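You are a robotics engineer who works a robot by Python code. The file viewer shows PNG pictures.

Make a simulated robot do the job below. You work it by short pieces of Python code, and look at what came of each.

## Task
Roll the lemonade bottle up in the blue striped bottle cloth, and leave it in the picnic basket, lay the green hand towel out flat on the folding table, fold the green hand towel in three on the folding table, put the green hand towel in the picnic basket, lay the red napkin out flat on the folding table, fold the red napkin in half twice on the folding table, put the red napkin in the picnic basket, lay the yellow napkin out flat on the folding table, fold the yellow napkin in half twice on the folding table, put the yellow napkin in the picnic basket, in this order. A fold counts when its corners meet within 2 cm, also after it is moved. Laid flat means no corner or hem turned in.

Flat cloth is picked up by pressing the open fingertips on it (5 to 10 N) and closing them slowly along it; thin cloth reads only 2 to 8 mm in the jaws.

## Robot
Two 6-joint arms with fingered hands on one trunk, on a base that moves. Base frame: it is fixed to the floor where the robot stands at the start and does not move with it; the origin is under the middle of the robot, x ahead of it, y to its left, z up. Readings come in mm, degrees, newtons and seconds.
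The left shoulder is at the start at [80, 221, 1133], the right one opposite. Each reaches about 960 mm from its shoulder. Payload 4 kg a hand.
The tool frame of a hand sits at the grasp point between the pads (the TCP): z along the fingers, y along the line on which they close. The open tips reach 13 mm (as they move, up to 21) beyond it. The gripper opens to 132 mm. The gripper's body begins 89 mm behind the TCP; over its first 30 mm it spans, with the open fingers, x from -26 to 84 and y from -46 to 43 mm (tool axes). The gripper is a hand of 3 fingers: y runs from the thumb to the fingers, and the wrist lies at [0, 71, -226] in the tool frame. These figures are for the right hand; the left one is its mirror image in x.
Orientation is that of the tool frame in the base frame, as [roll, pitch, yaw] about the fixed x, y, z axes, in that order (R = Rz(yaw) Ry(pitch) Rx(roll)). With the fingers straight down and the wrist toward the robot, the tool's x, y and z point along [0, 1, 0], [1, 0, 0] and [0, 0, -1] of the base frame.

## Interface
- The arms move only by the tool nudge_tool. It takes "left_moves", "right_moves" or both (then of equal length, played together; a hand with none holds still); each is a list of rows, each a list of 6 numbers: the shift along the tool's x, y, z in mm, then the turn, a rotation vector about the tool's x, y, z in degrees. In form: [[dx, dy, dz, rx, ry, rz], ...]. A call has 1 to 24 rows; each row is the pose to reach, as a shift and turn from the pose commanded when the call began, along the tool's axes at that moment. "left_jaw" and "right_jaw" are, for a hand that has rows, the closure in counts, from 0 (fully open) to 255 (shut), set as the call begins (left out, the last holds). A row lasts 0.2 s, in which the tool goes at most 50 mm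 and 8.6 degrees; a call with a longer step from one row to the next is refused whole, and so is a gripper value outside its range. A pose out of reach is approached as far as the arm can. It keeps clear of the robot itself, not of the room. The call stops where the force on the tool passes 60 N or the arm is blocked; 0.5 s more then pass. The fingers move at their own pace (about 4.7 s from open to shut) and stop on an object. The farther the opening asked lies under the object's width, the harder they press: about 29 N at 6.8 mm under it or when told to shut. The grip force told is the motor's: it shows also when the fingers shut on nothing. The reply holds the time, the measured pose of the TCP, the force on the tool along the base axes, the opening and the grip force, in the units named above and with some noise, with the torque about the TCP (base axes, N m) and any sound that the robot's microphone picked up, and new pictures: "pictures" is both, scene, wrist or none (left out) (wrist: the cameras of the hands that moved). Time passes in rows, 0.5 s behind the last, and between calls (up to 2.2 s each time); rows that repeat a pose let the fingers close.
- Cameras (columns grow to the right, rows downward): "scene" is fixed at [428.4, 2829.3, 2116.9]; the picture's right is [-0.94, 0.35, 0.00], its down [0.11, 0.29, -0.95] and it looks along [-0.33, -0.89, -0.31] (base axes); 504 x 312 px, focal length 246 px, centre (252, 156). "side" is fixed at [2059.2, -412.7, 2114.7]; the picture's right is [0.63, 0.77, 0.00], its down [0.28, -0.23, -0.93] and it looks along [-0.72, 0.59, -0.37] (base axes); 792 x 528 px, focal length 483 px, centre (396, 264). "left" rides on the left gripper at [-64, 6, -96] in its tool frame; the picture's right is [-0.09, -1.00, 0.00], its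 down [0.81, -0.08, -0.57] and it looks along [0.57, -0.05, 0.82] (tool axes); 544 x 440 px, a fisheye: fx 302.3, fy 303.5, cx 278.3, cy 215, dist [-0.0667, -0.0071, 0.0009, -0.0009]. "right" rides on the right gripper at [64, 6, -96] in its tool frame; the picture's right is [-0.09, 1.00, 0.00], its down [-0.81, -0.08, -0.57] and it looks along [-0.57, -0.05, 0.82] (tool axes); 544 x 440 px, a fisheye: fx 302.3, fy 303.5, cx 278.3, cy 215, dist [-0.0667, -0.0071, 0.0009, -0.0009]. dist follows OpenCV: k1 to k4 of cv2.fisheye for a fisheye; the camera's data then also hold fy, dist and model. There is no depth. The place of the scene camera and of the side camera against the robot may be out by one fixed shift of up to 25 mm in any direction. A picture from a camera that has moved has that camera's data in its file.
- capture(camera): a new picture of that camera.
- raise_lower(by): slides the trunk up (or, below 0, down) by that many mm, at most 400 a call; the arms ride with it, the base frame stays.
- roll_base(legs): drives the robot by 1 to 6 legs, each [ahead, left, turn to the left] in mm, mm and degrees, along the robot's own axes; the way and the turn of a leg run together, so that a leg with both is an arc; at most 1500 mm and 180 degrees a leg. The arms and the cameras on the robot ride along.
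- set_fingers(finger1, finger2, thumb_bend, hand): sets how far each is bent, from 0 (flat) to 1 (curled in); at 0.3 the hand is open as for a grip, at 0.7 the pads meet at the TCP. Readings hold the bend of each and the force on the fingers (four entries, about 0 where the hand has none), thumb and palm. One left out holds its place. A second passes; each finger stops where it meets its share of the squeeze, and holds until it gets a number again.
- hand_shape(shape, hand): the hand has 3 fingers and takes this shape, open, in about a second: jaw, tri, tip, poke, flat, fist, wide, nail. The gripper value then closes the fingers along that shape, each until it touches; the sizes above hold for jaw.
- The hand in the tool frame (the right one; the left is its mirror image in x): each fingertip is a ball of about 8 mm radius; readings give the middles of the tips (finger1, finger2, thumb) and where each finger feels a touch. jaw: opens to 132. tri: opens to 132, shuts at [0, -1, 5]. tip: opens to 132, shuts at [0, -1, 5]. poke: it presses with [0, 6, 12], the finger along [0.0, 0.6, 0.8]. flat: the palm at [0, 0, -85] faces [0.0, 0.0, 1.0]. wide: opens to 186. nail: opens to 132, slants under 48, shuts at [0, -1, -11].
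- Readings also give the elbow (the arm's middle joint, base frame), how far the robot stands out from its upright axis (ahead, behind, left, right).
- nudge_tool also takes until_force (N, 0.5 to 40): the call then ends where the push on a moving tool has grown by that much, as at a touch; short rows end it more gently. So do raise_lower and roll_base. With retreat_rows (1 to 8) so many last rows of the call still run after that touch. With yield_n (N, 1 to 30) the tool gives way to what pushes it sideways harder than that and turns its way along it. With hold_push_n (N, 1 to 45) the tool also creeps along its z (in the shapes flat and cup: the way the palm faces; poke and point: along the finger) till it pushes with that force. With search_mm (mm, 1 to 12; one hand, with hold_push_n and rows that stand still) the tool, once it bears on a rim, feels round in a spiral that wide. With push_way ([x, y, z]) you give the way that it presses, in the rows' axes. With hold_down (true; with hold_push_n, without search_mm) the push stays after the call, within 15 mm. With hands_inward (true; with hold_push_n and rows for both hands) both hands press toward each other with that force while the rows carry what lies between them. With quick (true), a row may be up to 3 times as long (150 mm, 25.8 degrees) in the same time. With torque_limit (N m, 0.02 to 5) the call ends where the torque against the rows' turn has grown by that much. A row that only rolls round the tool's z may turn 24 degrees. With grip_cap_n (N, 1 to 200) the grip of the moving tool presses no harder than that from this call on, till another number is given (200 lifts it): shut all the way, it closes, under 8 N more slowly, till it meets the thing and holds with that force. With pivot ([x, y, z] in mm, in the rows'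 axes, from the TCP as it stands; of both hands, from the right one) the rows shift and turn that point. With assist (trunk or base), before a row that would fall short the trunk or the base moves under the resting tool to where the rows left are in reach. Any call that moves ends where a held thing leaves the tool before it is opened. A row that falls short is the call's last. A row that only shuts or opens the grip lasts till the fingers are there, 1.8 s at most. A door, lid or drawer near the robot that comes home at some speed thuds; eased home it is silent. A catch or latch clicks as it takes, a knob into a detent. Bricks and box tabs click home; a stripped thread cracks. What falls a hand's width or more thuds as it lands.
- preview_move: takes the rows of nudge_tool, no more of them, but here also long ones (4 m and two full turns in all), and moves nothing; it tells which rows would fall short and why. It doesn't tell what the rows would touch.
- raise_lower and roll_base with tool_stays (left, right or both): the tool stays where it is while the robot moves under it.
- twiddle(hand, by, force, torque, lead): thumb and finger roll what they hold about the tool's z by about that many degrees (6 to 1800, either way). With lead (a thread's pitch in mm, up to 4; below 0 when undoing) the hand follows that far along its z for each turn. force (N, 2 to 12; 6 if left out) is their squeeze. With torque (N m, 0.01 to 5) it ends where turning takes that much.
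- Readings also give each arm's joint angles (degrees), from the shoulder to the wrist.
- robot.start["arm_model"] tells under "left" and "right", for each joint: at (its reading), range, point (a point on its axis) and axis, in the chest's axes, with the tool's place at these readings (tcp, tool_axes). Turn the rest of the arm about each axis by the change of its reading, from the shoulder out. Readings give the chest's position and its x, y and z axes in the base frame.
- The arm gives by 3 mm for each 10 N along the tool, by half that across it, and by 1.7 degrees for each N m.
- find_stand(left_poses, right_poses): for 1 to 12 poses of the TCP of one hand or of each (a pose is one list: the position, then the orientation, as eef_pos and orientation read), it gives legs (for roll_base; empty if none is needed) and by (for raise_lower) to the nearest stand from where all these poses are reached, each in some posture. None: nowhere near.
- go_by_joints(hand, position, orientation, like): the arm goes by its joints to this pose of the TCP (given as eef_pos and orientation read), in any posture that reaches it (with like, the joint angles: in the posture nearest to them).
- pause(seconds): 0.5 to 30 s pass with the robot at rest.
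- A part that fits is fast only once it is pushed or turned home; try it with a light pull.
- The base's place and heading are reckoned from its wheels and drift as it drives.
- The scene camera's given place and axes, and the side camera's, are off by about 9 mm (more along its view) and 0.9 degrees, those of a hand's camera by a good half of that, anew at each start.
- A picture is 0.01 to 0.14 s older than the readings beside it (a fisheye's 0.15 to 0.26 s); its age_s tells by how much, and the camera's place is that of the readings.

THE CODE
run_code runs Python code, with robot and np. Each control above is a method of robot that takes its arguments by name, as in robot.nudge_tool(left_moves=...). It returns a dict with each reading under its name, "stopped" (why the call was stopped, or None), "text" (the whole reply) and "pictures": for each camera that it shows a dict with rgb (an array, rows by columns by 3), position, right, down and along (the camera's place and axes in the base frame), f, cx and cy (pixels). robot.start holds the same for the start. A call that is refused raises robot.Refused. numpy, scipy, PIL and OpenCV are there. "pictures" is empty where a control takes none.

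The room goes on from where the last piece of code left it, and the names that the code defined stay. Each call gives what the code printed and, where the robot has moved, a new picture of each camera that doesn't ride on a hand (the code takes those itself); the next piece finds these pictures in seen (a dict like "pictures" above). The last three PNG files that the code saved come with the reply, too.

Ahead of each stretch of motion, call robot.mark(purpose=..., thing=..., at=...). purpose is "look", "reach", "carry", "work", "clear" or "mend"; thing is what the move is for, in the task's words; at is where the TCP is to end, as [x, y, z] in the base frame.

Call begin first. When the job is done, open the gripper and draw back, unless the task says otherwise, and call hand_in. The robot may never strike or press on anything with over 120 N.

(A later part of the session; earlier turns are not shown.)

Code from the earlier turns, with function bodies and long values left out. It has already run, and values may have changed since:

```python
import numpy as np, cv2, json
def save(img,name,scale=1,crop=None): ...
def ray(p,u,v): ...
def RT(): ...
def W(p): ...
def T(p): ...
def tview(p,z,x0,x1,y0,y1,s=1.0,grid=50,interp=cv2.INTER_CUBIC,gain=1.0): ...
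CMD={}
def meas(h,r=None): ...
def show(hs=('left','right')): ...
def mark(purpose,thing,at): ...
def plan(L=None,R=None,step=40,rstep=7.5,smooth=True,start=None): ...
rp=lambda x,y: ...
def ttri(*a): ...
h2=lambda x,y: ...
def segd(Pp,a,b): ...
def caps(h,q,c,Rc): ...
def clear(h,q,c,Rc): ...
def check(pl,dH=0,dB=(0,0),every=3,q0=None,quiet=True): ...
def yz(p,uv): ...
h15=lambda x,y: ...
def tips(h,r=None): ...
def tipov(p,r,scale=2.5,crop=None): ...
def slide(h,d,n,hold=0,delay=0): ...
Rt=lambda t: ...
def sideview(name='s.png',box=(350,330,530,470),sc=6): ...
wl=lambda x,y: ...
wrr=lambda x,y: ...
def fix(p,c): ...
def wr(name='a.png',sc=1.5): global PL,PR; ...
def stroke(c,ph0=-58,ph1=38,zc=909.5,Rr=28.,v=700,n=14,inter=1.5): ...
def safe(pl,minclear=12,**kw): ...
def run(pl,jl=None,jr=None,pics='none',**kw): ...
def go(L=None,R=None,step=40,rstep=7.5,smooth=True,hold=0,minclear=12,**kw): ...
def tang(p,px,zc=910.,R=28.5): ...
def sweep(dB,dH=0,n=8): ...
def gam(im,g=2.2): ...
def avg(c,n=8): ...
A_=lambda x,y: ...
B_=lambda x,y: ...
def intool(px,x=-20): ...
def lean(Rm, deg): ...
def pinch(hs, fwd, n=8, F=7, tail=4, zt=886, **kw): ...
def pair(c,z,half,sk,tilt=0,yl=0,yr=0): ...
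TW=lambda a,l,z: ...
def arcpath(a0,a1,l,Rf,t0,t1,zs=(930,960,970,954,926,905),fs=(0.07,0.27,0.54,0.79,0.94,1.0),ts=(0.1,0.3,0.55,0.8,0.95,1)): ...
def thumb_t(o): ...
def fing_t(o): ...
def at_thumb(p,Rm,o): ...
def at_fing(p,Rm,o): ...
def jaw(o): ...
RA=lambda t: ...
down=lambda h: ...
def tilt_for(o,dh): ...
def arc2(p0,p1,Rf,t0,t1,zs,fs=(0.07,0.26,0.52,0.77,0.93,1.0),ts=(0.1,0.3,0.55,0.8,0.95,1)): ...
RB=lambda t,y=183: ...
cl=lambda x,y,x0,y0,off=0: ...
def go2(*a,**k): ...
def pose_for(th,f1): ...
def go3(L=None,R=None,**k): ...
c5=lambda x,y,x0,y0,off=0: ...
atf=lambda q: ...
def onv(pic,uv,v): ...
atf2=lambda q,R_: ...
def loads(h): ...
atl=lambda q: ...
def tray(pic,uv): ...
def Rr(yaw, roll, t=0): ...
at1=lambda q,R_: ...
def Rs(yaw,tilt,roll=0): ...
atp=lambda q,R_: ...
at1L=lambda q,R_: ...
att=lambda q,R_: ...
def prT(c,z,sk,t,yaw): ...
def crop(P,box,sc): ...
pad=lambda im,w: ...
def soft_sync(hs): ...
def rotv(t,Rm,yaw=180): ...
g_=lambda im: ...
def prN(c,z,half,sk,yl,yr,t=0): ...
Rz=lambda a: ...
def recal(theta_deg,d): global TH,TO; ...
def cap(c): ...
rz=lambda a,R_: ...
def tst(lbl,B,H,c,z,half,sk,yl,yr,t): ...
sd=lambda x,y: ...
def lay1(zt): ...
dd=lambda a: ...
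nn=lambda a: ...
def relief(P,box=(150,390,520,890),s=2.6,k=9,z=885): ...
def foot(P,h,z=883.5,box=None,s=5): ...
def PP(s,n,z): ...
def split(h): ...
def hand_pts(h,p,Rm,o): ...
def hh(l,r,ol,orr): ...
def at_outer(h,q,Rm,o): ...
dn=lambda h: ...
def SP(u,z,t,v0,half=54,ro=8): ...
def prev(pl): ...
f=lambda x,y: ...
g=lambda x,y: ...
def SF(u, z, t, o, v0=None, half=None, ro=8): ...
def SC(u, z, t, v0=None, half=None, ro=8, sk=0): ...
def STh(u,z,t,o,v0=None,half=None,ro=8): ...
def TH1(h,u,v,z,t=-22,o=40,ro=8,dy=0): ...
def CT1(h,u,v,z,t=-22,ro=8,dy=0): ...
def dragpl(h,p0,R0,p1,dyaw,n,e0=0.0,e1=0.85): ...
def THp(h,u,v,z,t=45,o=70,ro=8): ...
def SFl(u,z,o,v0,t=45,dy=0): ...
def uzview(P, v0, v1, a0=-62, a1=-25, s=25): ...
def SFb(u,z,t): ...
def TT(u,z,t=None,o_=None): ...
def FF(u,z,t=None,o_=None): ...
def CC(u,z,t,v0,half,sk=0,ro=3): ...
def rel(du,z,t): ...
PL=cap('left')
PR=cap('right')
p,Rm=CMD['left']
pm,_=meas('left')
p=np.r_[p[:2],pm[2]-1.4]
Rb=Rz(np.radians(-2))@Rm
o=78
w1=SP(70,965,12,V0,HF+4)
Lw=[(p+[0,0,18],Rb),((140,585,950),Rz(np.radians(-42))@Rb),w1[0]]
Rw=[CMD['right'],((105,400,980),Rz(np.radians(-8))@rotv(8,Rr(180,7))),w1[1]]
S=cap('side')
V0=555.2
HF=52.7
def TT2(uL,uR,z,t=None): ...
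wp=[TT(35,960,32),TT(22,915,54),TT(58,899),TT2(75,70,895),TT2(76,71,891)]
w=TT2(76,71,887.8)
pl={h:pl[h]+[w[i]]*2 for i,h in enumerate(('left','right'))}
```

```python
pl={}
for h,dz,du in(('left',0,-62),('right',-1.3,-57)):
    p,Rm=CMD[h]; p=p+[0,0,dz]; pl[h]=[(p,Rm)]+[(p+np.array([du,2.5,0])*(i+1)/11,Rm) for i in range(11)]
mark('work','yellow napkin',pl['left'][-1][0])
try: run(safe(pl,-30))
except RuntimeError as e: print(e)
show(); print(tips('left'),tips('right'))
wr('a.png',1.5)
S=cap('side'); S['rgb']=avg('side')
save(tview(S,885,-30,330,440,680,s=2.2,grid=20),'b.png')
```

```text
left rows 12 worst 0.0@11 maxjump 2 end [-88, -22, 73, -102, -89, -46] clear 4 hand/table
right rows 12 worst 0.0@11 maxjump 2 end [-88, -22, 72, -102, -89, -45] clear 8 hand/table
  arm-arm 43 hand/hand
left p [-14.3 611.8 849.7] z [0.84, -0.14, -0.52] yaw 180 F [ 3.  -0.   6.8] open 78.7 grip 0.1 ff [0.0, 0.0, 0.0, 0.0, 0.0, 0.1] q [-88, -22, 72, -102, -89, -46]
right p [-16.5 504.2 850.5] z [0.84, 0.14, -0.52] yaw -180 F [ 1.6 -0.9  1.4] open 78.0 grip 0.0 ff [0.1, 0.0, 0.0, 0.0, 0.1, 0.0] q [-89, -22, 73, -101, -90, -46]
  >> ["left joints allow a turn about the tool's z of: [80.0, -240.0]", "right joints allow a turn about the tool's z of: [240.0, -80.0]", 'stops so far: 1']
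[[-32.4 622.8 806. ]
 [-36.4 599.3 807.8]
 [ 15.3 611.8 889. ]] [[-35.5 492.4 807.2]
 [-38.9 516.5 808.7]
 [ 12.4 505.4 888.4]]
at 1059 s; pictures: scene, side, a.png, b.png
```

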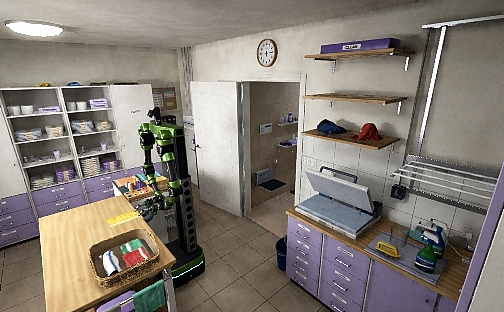

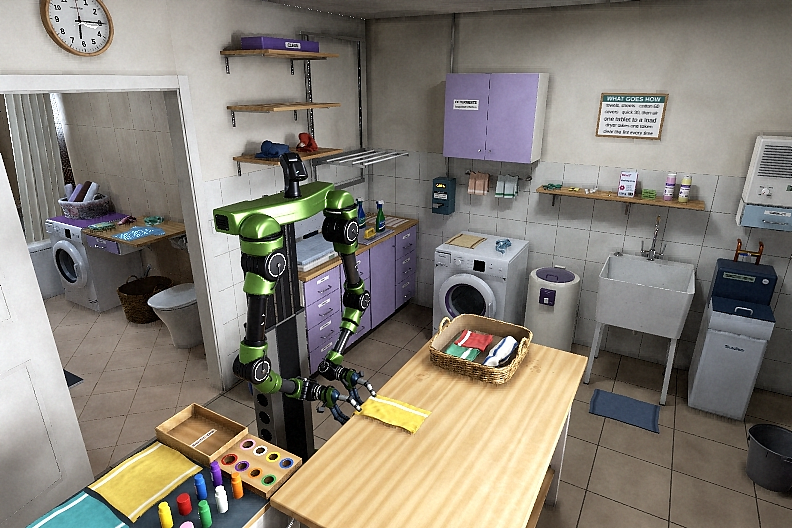

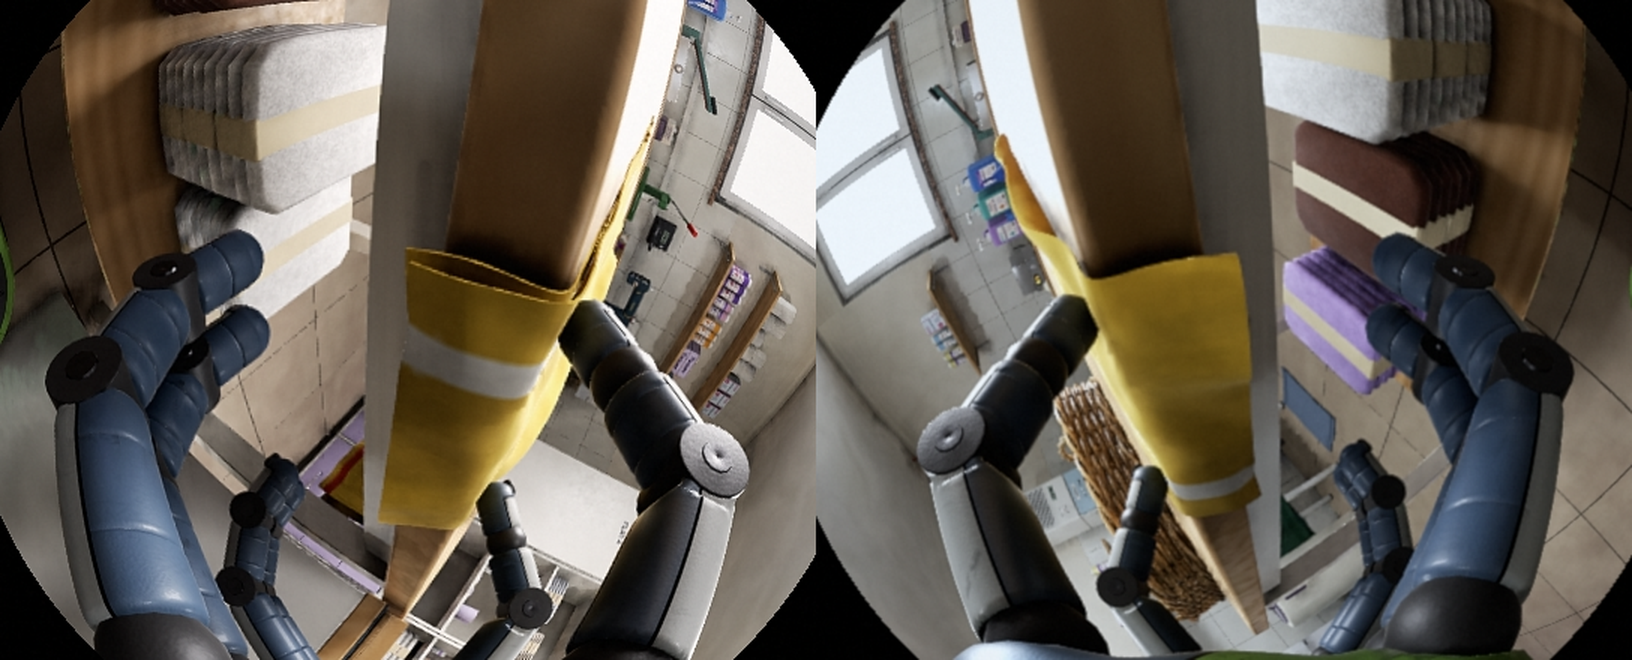

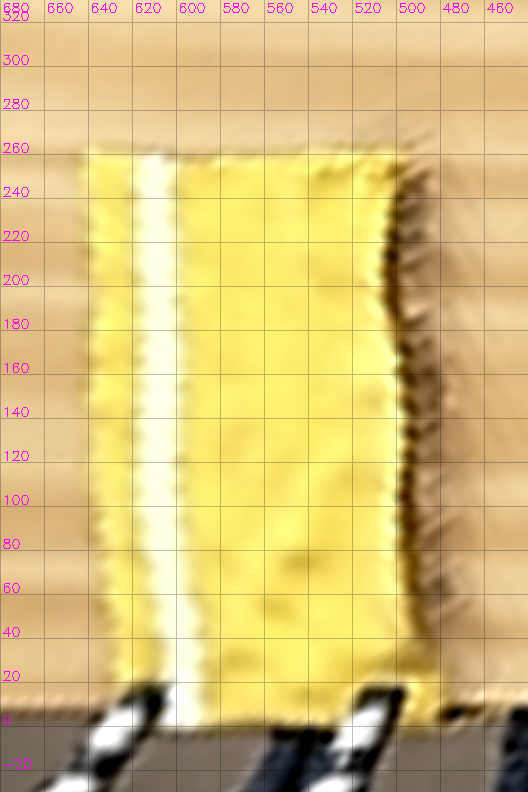

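```python
print('hem',ttri((PL,f(408,262)),(PR,g(1260,497))),'fold',ttri((PL,f(379,523)),(PR,g(1238,253))))
V0=556.5
A=[FF(-33,817),FF(-15,818.5),FF(5,821)]
mark('reach','yellow napkin',FF(-29,880,48,0)[0][0])
go([w[0] for w in A],[w[1] for w in A],step=[6,10,10],minclear=-30)
rows=[FF(u,z,t,o_) for u,z,t,o_ in[(6,828,58,74),(6,834,58,69),(5,838,58,63),(-3,839,58,58),(-11.5,840.5,58,52),(-13.5,847,58,47),(-16.5,854,57,46),(-20,861,56,46),(-24,868,55,46),(-27,874,54,46),(-29,878,53,46)]]
pl={'left':[r[0] for r in rows],'right':[r[1] for r in rows]}
try: run(safe(pl,-30),jl=jaw(46),jr=jaw(46))
except RuntimeError as e: print(e)
show(); print(tips('left'),tips('right'))
wr('a.png',1.5)
```

```text
hem (array([-15.7, 628.2, 847.1]), array([0.1, 0.1])) fold (array([-21.3, 481.7, 849.9]), array([0.4, 0.4]))
left rows 6 worst 0.0@5 maxjump 4 end [-72, -22, 76, -111, -76, -45] clear 30 hand/table
right rows 6 worst 0.0@2 maxjump 5 end [-71, -23, 77, -112, -75, -45] clear 30 hand/table
  arm-arm 43 hand/hand
left rows 11 worst 0.0@1 maxjump 4 end [-85, -29, 93, -98, -82, -58] clear 33 hand/table
right rows 11 worst 0.0@1 maxjump 4 end [-85, -30, 93, -98, -82, -57] clear 33 hand/table
  arm-arm 43 hand/hand
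STOPPED stopped in row 9 (right hand): the held thing left the tool; the commanded pose is now the measured one
left p [ -8.8 610.5 890.4] z [0.82, -0.14, -0.55] yaw 180 F [1.3 0.1 1.2] open 46.6 grip 0.1 ff [0.1, 0.1, 0.0, 0.1, 0.0, 0.0] q [-85, -27, 86, -101, -83, -54]
right p [ -9.9 503.2 892.2] z [0.82, 0.14, -0.56] yaw -180 F [ 0.9 -1.4 -2.9] open 45.4 grip 0.0 ff [0.0, 0.1, 0.1, 0.0, 0.0, 0.0] q [-85, -28, 87, -101, -84, -54]
  >> ["left joints allow a turn about the tool's z of: [80.0, -250.0]", "right joints allow a turn about the tool's z of: [250.0, -70.0]", 'stops so far: 1', 'stopped in row 9 (right hand): the held thing left the tool; the commanded pose is now the measured one']
call ended early
STOPPED stopped in row 9 (right hand): the held thing left the tool; the commanded pose is now the measured one
left p [ -8.8 610.5 890.4] z [0.82, -0.14, -0.55] yaw 180 F [1.3 0.1 1.2] open 46.6 grip 0.1 ff [0.1, 0.1, 0.0, 0.1, 0.0, 0.0] q [-85, -27, 86, -101, -83, -54]
right p [ -9.9 503.2 892.2] z [0.82, 0.14, -0.56] yaw -180 F [ 0.9 -1.4 -2.9] open 45.4 grip 0.0 ff [0.0, 0.1, 0.1, 0.0, 0.0, 0.0] q [-85, -28, 87, -101, -84, -54]
  >> ["left joints allow a turn about the tool's z of: [80.0, -250.0]", "right joints allow a turn about the tool's z of: [250.0, -70.0]", 'stops so far: 1', 'stopped in row 9 (right hand): the held thing left the tool; the commanded pose is now the measured one']
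[[-21.  621.3 860.6]
 [-22.1 597.8 862.3]
 [ 12.2 609.7 914.8]] [[-21.  491.9 862.9]
 [-24.7 515.5 864.9]
 [ 11.5 503.7 916.6]]
at 1063 s; pictures: scene, side, a.png
```

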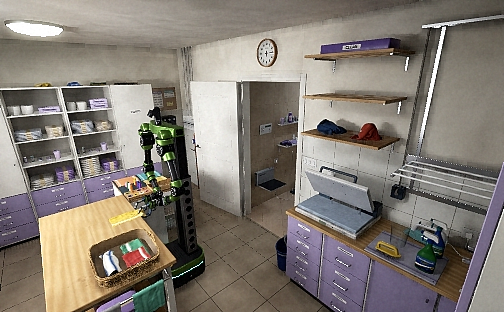

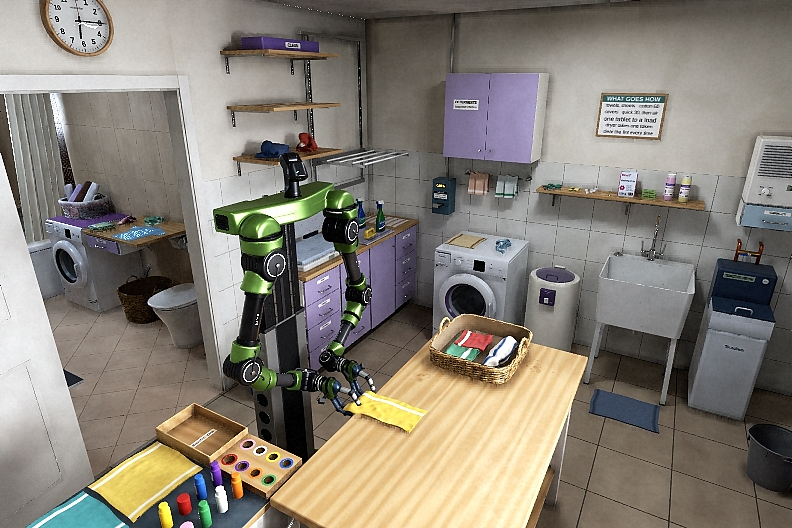

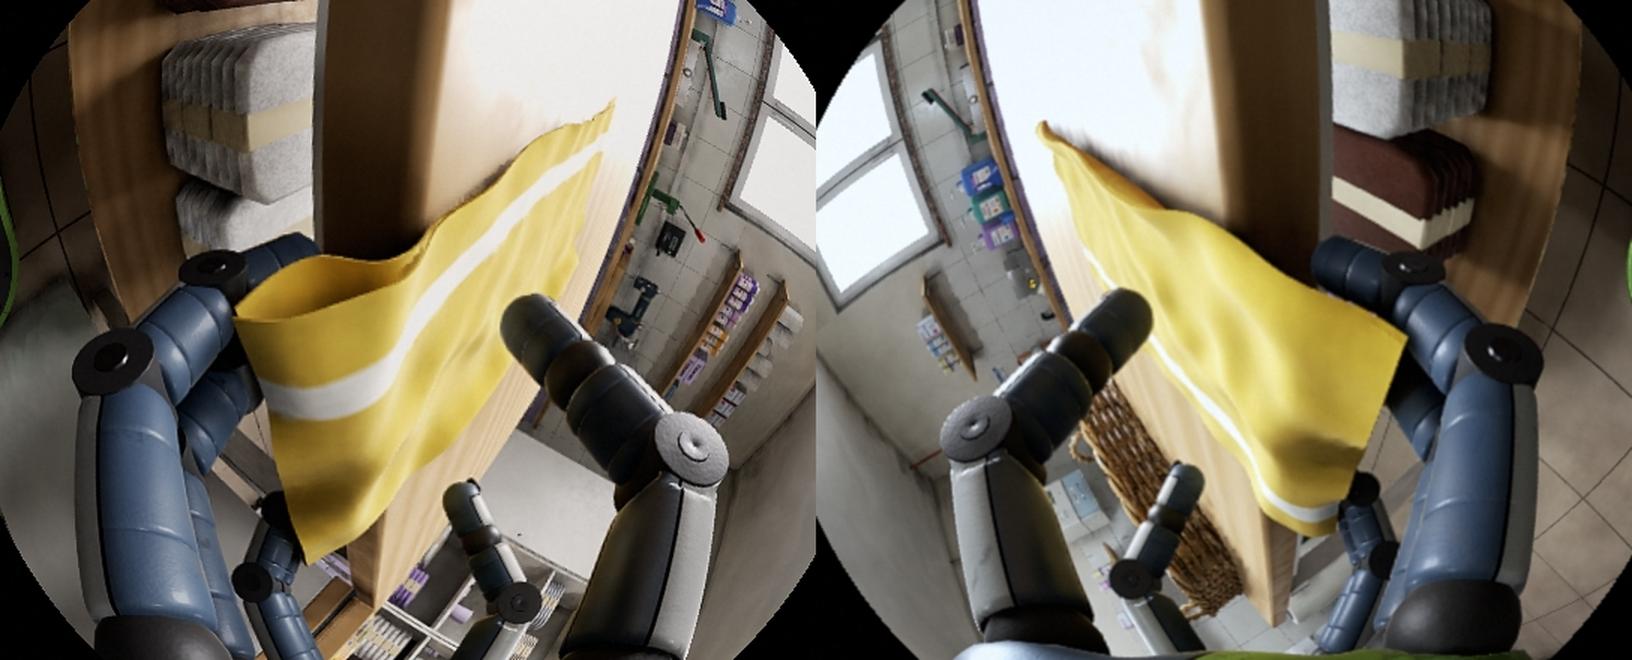

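```python
A=[FF(-27,870,55,46),FF(-33,878,53,46)]
go([w[0] for w in A],[w[1] for w in A],step=5,minclear=-30)
show(); print(tips('left'),tips('right'))
wr('a.png',1.5)
```

```text
left rows 4 worst 0.0@2 maxjump 2 end [-87, -29, 93, -97, -83, -58] clear 78 hand/table
right rows 4 worst 0.0@0 maxjump 2 end [-87, -30, 93, -97, -83, -58] clear 79 hand/table
  arm-arm 43 hand/hand
left p [-18.6 609.5 905.4] z [0.79, -0.14, -0.59] yaw 180 F [1.7 0.1 1.1] open 46.6 grip 0.0 ff [0.0, 0.0, 0.0, 0.0, 0.0, 0.1] q [-88, -29, 93, -97, -84, -58]
right p [-18.7 503.4 905.4] z [0.79, 0.14, -0.59] yaw -180 F [ 0.5 -1.3 -2.3] open 45.5 grip 0.1 ff [0.0, 0.0, 0.1, 0.1, 0.0, 0.1] q [-87, -30, 93, -97, -84, -58]
  >> ["left joints allow a turn about the tool's z of: [80.0, -260.0]", "right joints allow a turn about the tool's z of: [260.0, -70.0]", 'stops so far: 1']
[[-32.1 620.2 876.2]
 [-33.1 596.8 877.9]
 [  3.5 608.8 928.8]] [[-31.3 491.4 876.7]
 [-34.8 515.8 878.8]
 [  3.8 503.9 928.8]]
at 1064 s; pictures: scene, side, a.png
```

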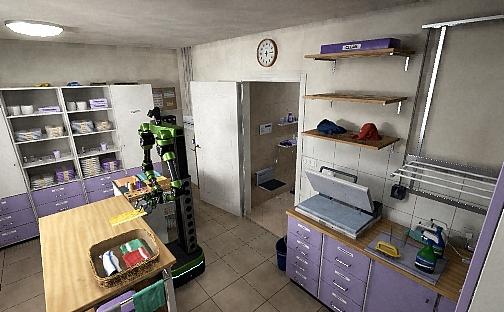

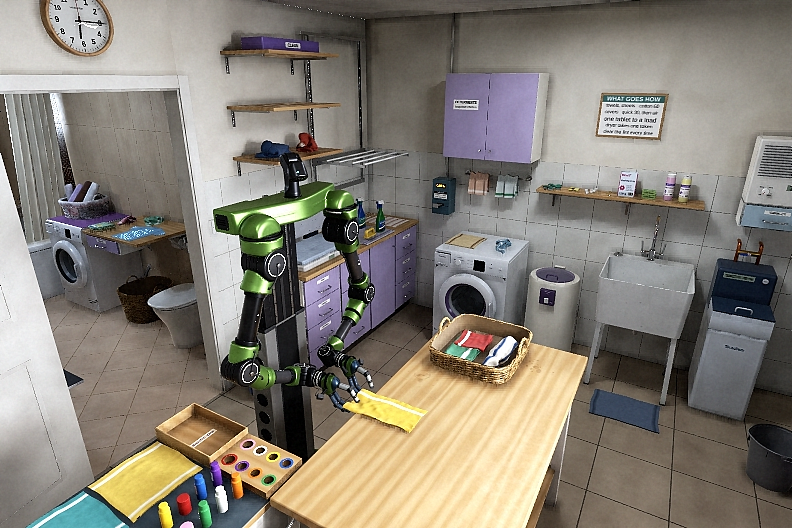

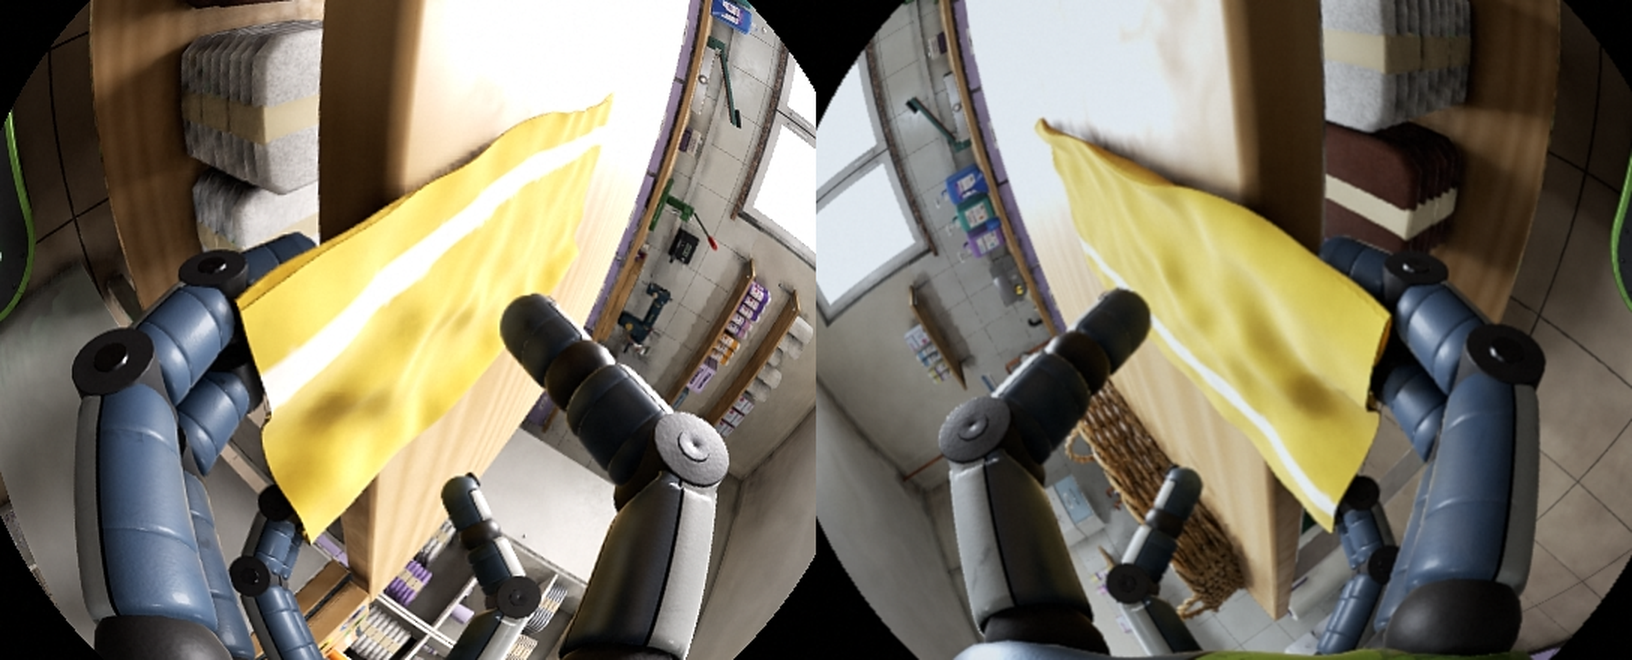

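```python
cL=ttri((PL,f(240,307)),(PR,g(1332,531))); cL2=ttri((PL,f(236,298)),(PR,g(1334,531))); cR=ttri((PL,f(310,544)),(PR,g(1391,315))); print(cL,cL2,cR)
n=8; rows=[]
for i in range(n+4):
    s=min(1,(i+1)/n); rows.append(FF(-33,878+3*s,53-8*s,max(-5,46-5.7*(i+1)+2)))
pl={'left':[r[0] for r in rows],'right':[r[1] for r in rows]}
try: run(safe(pl,-30),jl=255,jr=255)
except RuntimeError as e: print(e)
show(); print(tips('left'),tips('right'))
wr('a.png',1.5)
S=cap('side'); S['rgb']=avg('side')
save(tview(S,885,-30,330,440,680,s=2.2,grid=20),'b.png')
```

```text
(array([-56.4, 626.2, 888. ]), array([0.6, 0.6])) (array([-56.6, 628. , 886.9]), array([0.4, 0.4])) (array([-57.8, 484.9, 891.5]), array([0.4, 0.4]))
left rows 12 worst 0.0@2 maxjump 1 end [-88, -30, 96, -89, -80, -60] clear 90 hand/table
right rows 12 worst 0.0@9 maxjump 1 end [-87, -31, 96, -89, -80, -60] clear 90 hand/table
  arm-arm 43 hand/hand
left p [-32.9 609.6 887.9] z [0.7, -0.14, -0.7] yaw 180 F [ 1.8 -1.8  1.1] open 0.0 grip 14.2 ff [0.0, 0.0, 0.0, 0.0, 0.0, 0.0] q [-88, -30, 96, -89, -81, -60]
right p [-32.7 503.2 887.7] z [0.7, 0.14, -0.7] yaw -180 F [ 0.6 -0.1 -1.4] open 0.0 grip 14.3 ff [0.1, 0.0, 0.0, 0.0, 0.0, 0.0] q [-88, -31, 96, -89, -80, -60]
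  >> ["left joints allow a turn about the tool's z of: [150.0, -360.0]", "right joints allow a turn about the tool's z of: [270.0, -70.0]", 'stops so far: 1']
[[-29.5 621.5 879.5]
 [-31.8 596.2 883.1]
 [-23.4 609.8 891.8]] [[-29.4 492.6 880.2]
 [-33.  516.4 879. ]
 [-23.9 504.3 889.1]]
at 1067 s; pictures: scene, side, a.png, b.png
```

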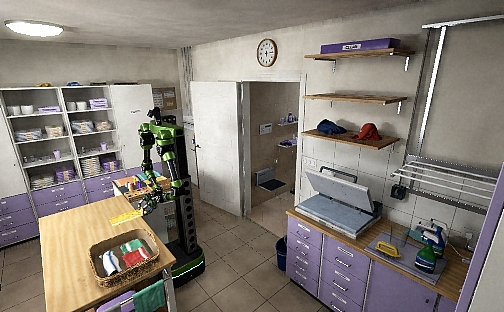

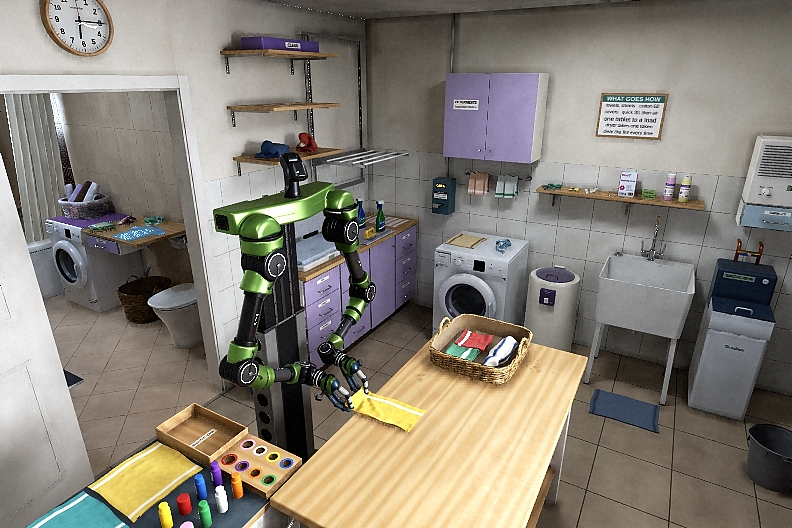

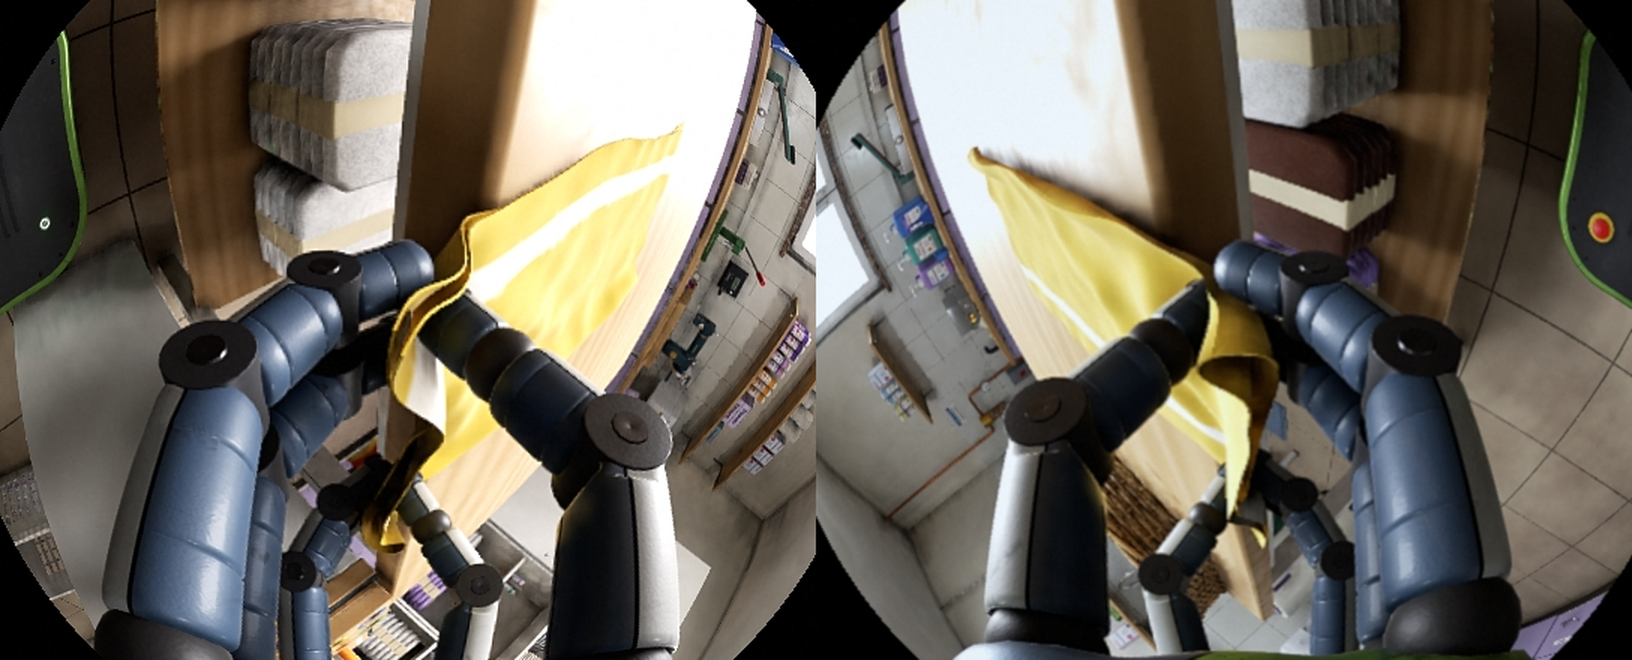

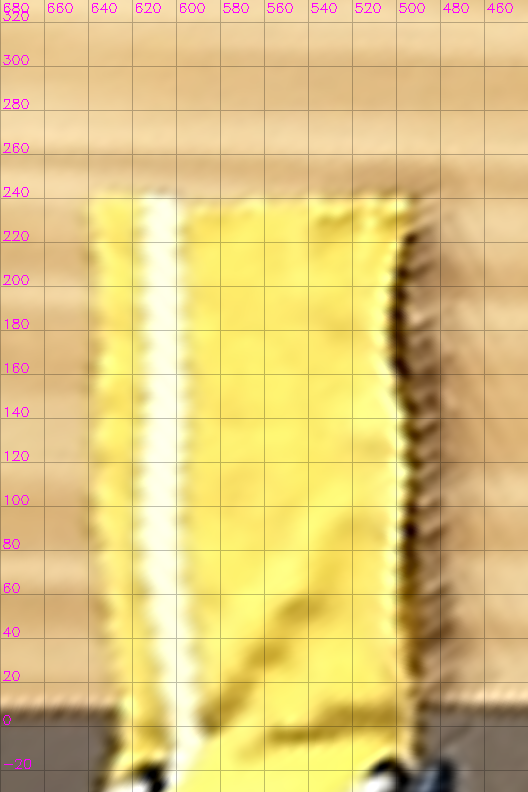

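```python
V0=556.5; HF=52.7
wp=[SC(-24,902,44,557),SC(-9,934,36,558),SC(21,976,22,560),SC(82,1002,1,562.5),SC(140,979,-17,564.5),SC(174,941,-26,565)]
pl=plan([w[0] for w in wp],[w[1] for w in wp],step=16,rstep=6)
safe(pl,-30)
mark('work','yellow napkin',wp[-1][0][0])
try: run(pl)
except RuntimeError as e: print(e)
show(); wr('a.png',1.5)
save(np.hstack([tview(PL,884,50,270,465,665,s=3.5,grid=20),tview(PR,884,50,270,465,665,s=3.5,grid=20)]),'b.png')
print(T(PL['position']),T(PR['position']))
```

```text
left rows 19 worst 0.0@11 maxjump 12 end [-16, 15, 84, 2, -83, -160] clear 97 hand/table
right rows 19 worst 0.0@11 maxjump 12 end [-17, 15, 83, 2, -83, -158] clear 97 hand/table
  arm-arm 43 hand/hand
left p [177.3 618.5 945.3] z [-0.43, -0.14, -0.89] yaw 180 F [-2.1 -1.5 -0.5] open 0.0 grip 13.4 ff [0.0, 0.0, 0.0, 0.0, 0.1, 0.0] q [-16, 14, 85, 2, -84, -160]
right p [177.  511.8 945.6] z [-0.43, 0.14, -0.89] yaw -180 F [-0.3  3.6  1.5] open 0.0 grip 14.0 ff [0.1, 0.0, 0.1, 0.0, 0.0, 0.1] q [-17, 15, 84, 2, -83, -159]
  >> ["left joints allow a turn about the tool's z of: [10.0, -70.0]", "right joints allow a turn about the tool's z of: [70.0, -10.0]", 'stops so far: 1']
[ 209.3  696.3 1023.5] [ 209.7  429.7 1028. ]
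at 1072 s; pictures: scene, side, a.png, b.png
```

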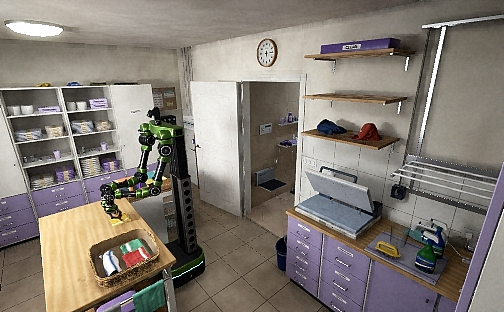

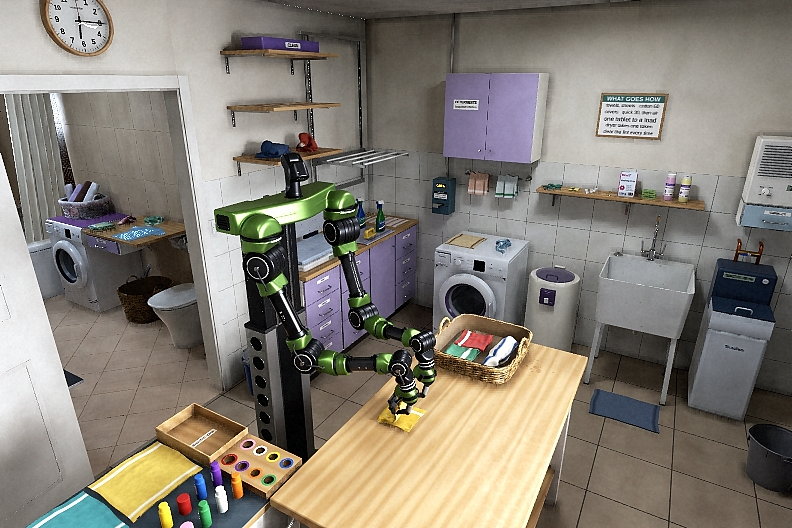

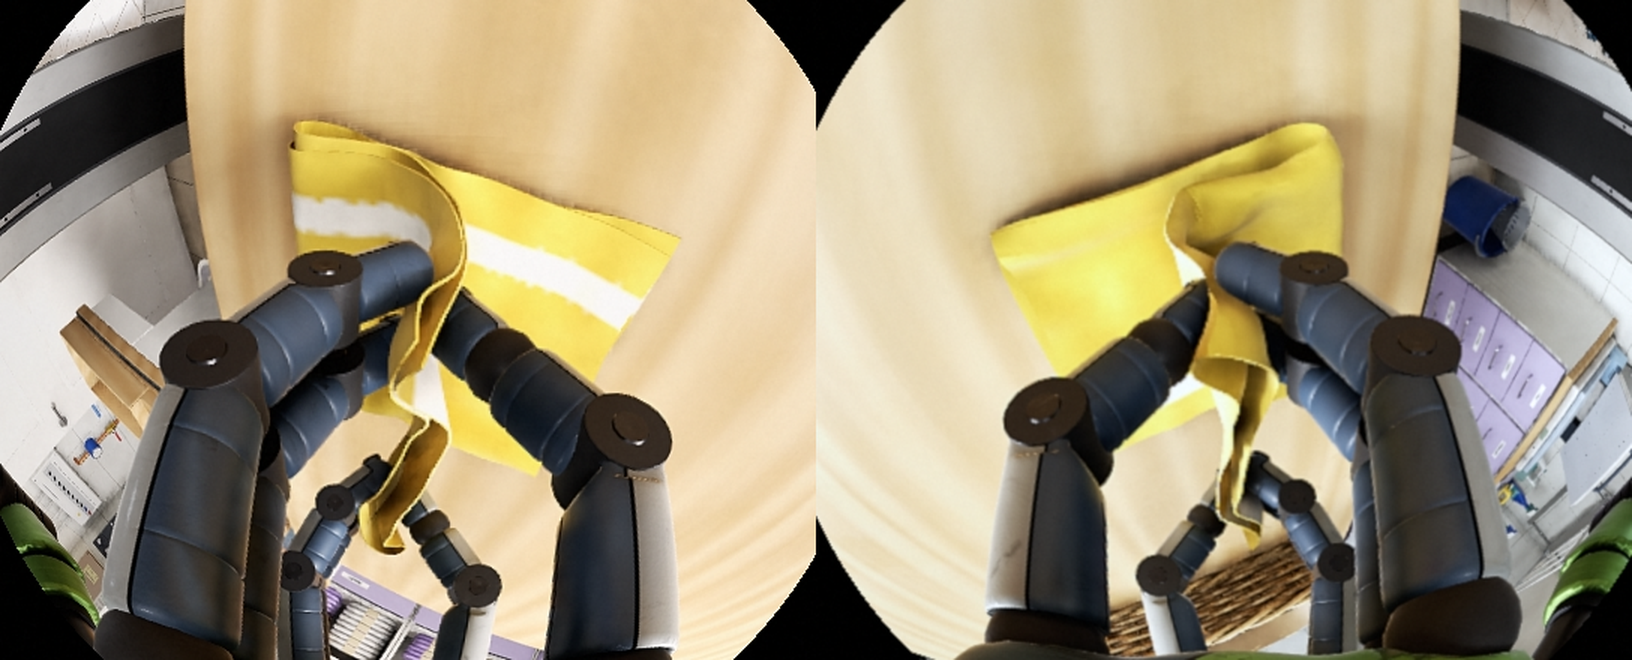

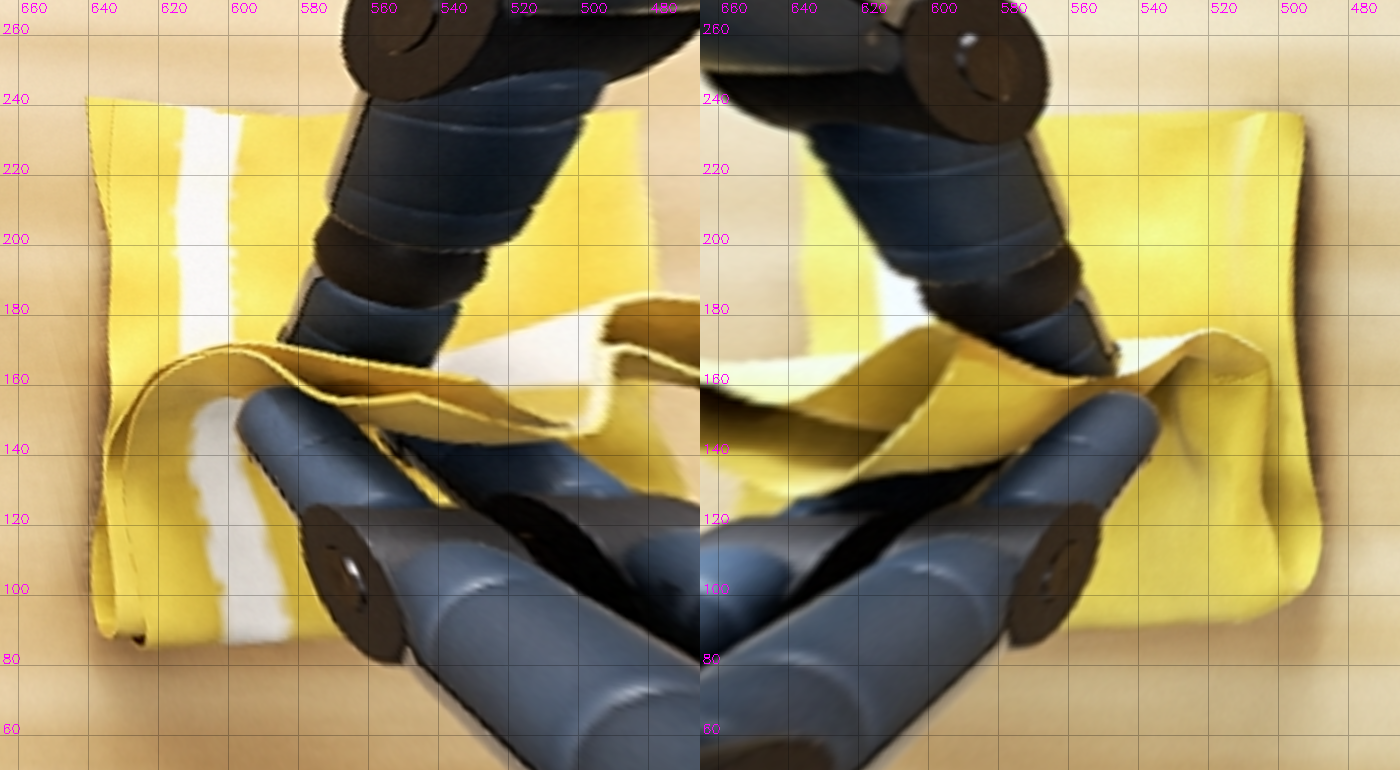

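```python
show()
wr('a.png',1.5)
```

```text
left p [177.3 618.5 945.3] z [-0.43, -0.14, -0.89] yaw 180 F [-2.1 -1.5 -0.5] open 0.0 grip 13.4 ff [0.0, 0.0, 0.0, 0.0, 0.1, 0.0] q [-16, 14, 85, 2, -84, -160]
right p [177.  511.8 945.6] z [-0.43, 0.14, -0.89] yaw -180 F [-0.3  3.6  1.5] open 0.0 grip 14.0 ff [0.1, 0.0, 0.1, 0.0, 0.0, 0.1] q [-17, 15, 84, 2, -83, -159]
  >> ["left joints allow a turn about the tool's z of: [10.0, -70.0]", "right joints allow a turn about the tool's z of: [70.0, -10.0]", 'stops so far: 1']
at 1072 s; pictures: a.png
```

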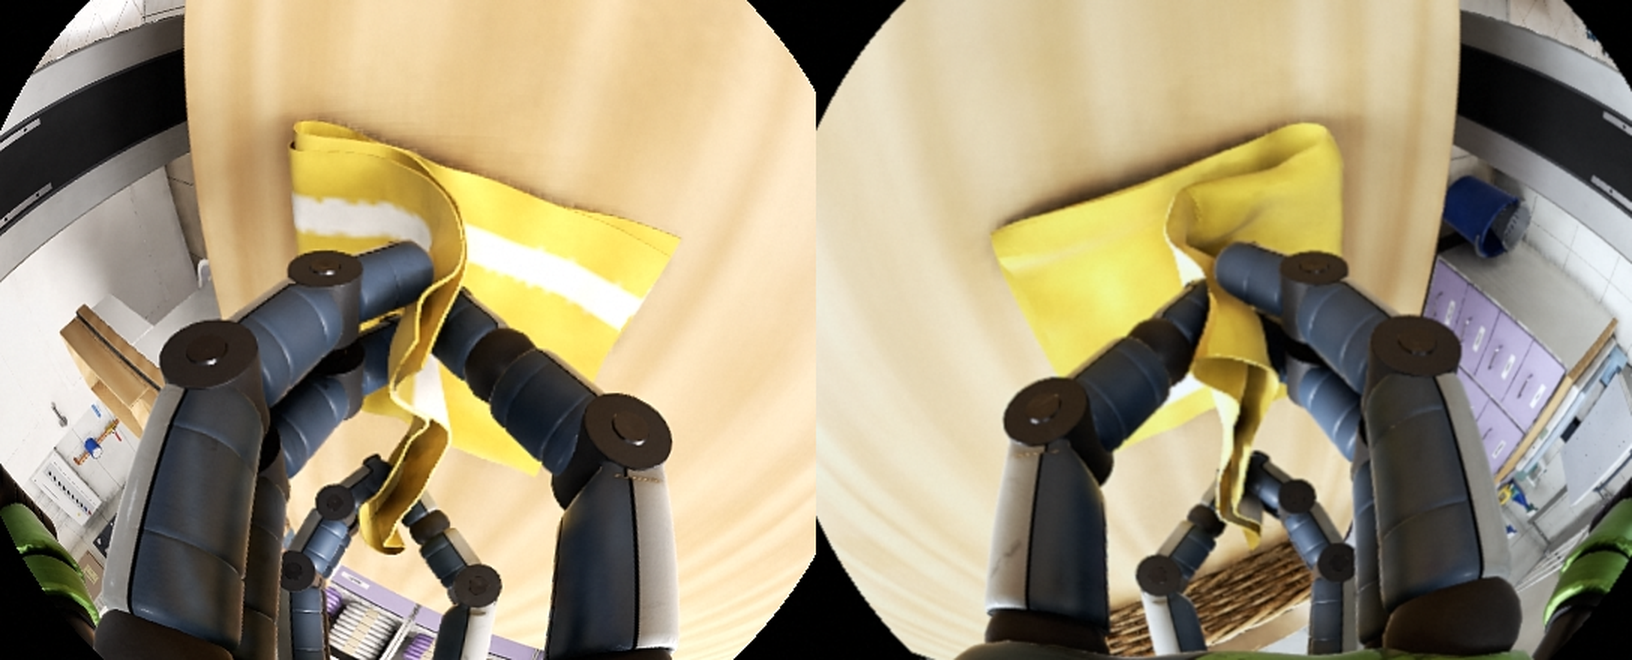

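```python
way=[SC(186,928,-28,v0=565.5,sk=-1),SC(195,914,-29.5,v0=566,sk=-2),SC(198,907,-30,v0=566,sk=-2)]
print([np.round(w[0][0],1) for w in way],[np.round(w[1][0],1) for w in way])
pl=plan([w[0] for w in way],[w[1] for w in way],8,4)
safe(pl,-14)
mark('work','yellow napkin',way[-1][0][0])
run(pl); show()
wr('a.png',1.5)
```

```text
[array([189.3, 618.8, 932.4]), array([199.3, 619.3, 918.3]), array([202.3, 619.3, 911.3])] [array([187.4, 512.1, 932.4]), array([195.6, 512.6, 918.3]), array([198.6, 512.6, 911.3])]
left rows 6 worst 0.0@0 maxjump 3 end [-15, 22, 68, 4, -78, -163] clear 80 hand/table
right rows 6 worst 0.0@2 maxjump 3 end [-16, 21, 69, 3, -78, -158] clear 80 hand/table
  arm-arm 43 hand/hand
left p [203.  619.3 911.1] z [-0.5, -0.12, -0.86] yaw 178 F [-2.4 -1.2 -0.4] open 0.0 grip 14.0 ff [0.0, 0.0, 0.0, 0.1, 0.0, 0.0] q [-15, 21, 69, 4, -78, -163]
right p [199.6 512.9 911. ] z [-0.49, 0.16, -0.86] yaw 178 F [-0.6  3.3  1.7] open 0.0 grip 13.8 ff [0.0, 0.0, 0.0, 0.1, 0.1, 0.0] q [-16, 21, 69, 3, -78, -158]
  >> ["left joints allow a turn about the tool's z of: [0.0, -90.0]", "right joints allow a turn about the tool's z of: [90.0, -10.0]", 'stops so far: 1']
at 1074 s; pictures: scene, side, a.png
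```

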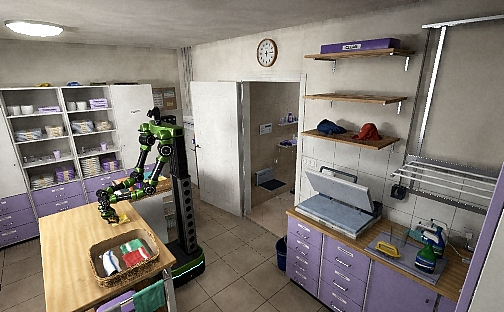

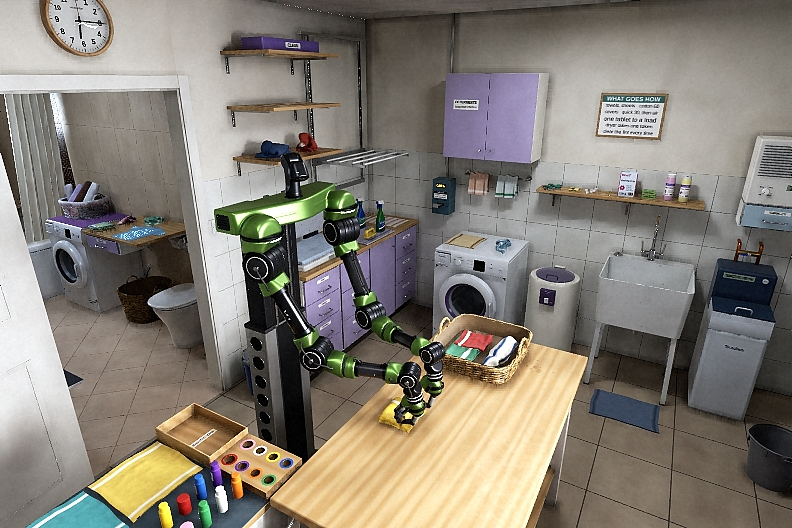

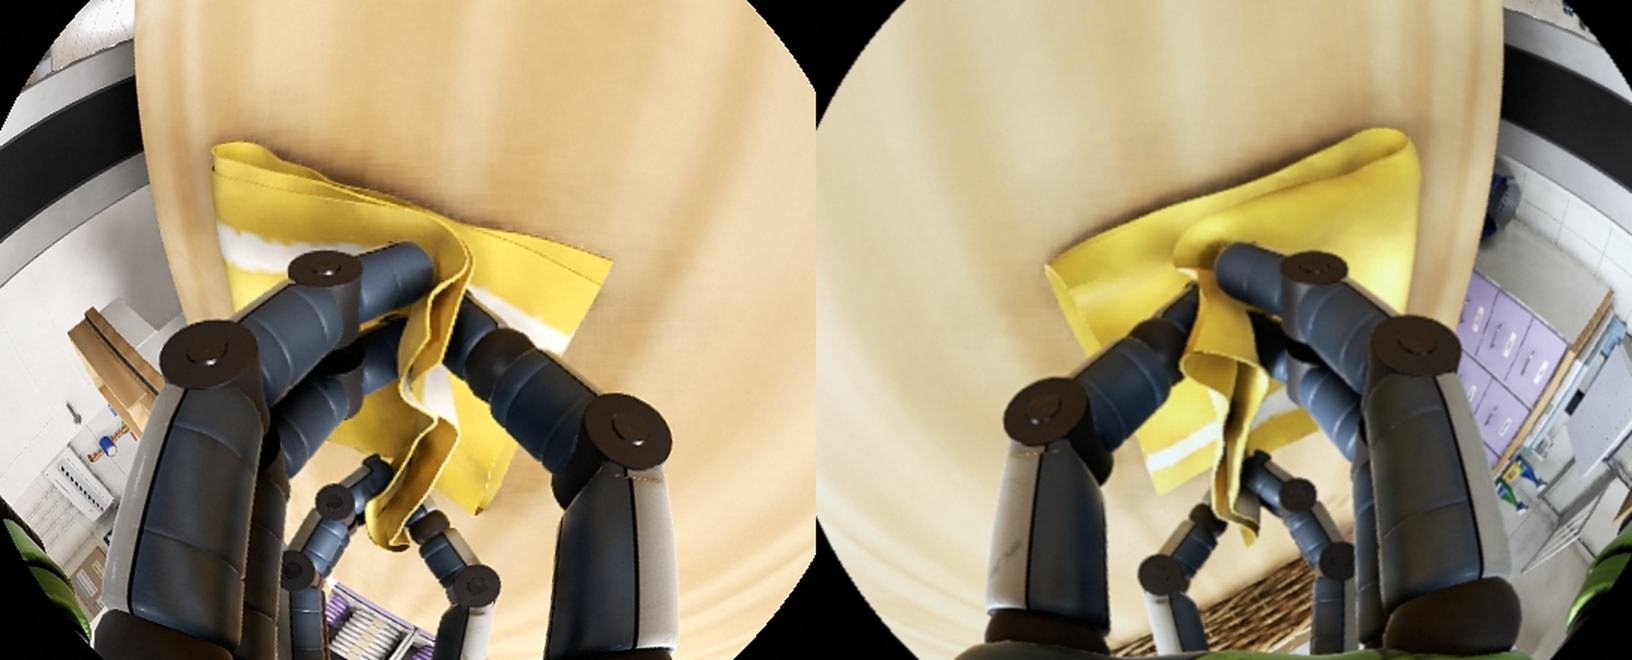

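```python
def hit(P,uv,z):
    o_,d=ray(P,*uv); o_=T(o_); d=RT().T@d; return np.round(o_+d*(z-o_[2])/d[2],1)
print('far hem bottom',hit(PL,f(613,261),883),'upper',hit(PL,f(601,287),884), ttri((PL,f(613,261)),(PR,g(1160,495))))
print('far fold',hit(PR,g(1046,265),885), ttri((PR,g(1046,265)),(PL,f(482,514))))
for z in (886,890,894): print(z,'fold hem side',hit(PL,f(213,150),z),hit(PL,f(222,230),z),' fold side',hit(PR,g(1418,150),z),hit(PR,g(1412,260),z))
print('held end corners',ttri((PL,f(434,282)),(PR,g(1252,543))),ttri((PR,g(1178,268)),(PL,f(378,548))))
a=g_(tview(PL,884,60,280,470,670,s=3.5,grid=20)); b=g_(tview(PR,884,60,280,470,670,s=3.5,grid=20))
save(np.hstack([a,b]),'b.png')
```

```text
far hem bottom [244.4 640.7 883. ] upper [243.9 632.6 884. ] (array([243.7, 639.3, 880.2]), array([0.8, 0.8]))
far fold [238.8 490.7 885. ] (array([239.5, 490.4, 885.5]), array([0.7, 0.7]))
886 fold hem side [ 91.8 634.3 886. ] [ 90.3 594.6 886. ]  fold side [ 96.4 500.7 886. ] [ 91.7 559.3 886. ]
890 fold hem side [ 97.8 636.8 890. ] [ 96.4 598.7 890. ]  fold side [101.7 498.  890. ] [ 97.1 554.3 890. ]
894 fold hem side [103.8 639.2 894. ] [102.4 602.7 894. ]  fold side [106.9 495.3 894. ] [102.5 549.4 894. ]
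held end corners (array([215.4, 645.9, 925.9]), array([0.4, 0.4])) (array([209.8, 482.2, 924.4]), array([4.8, 4.8]))
at 1074 s; pictures: b.png
```

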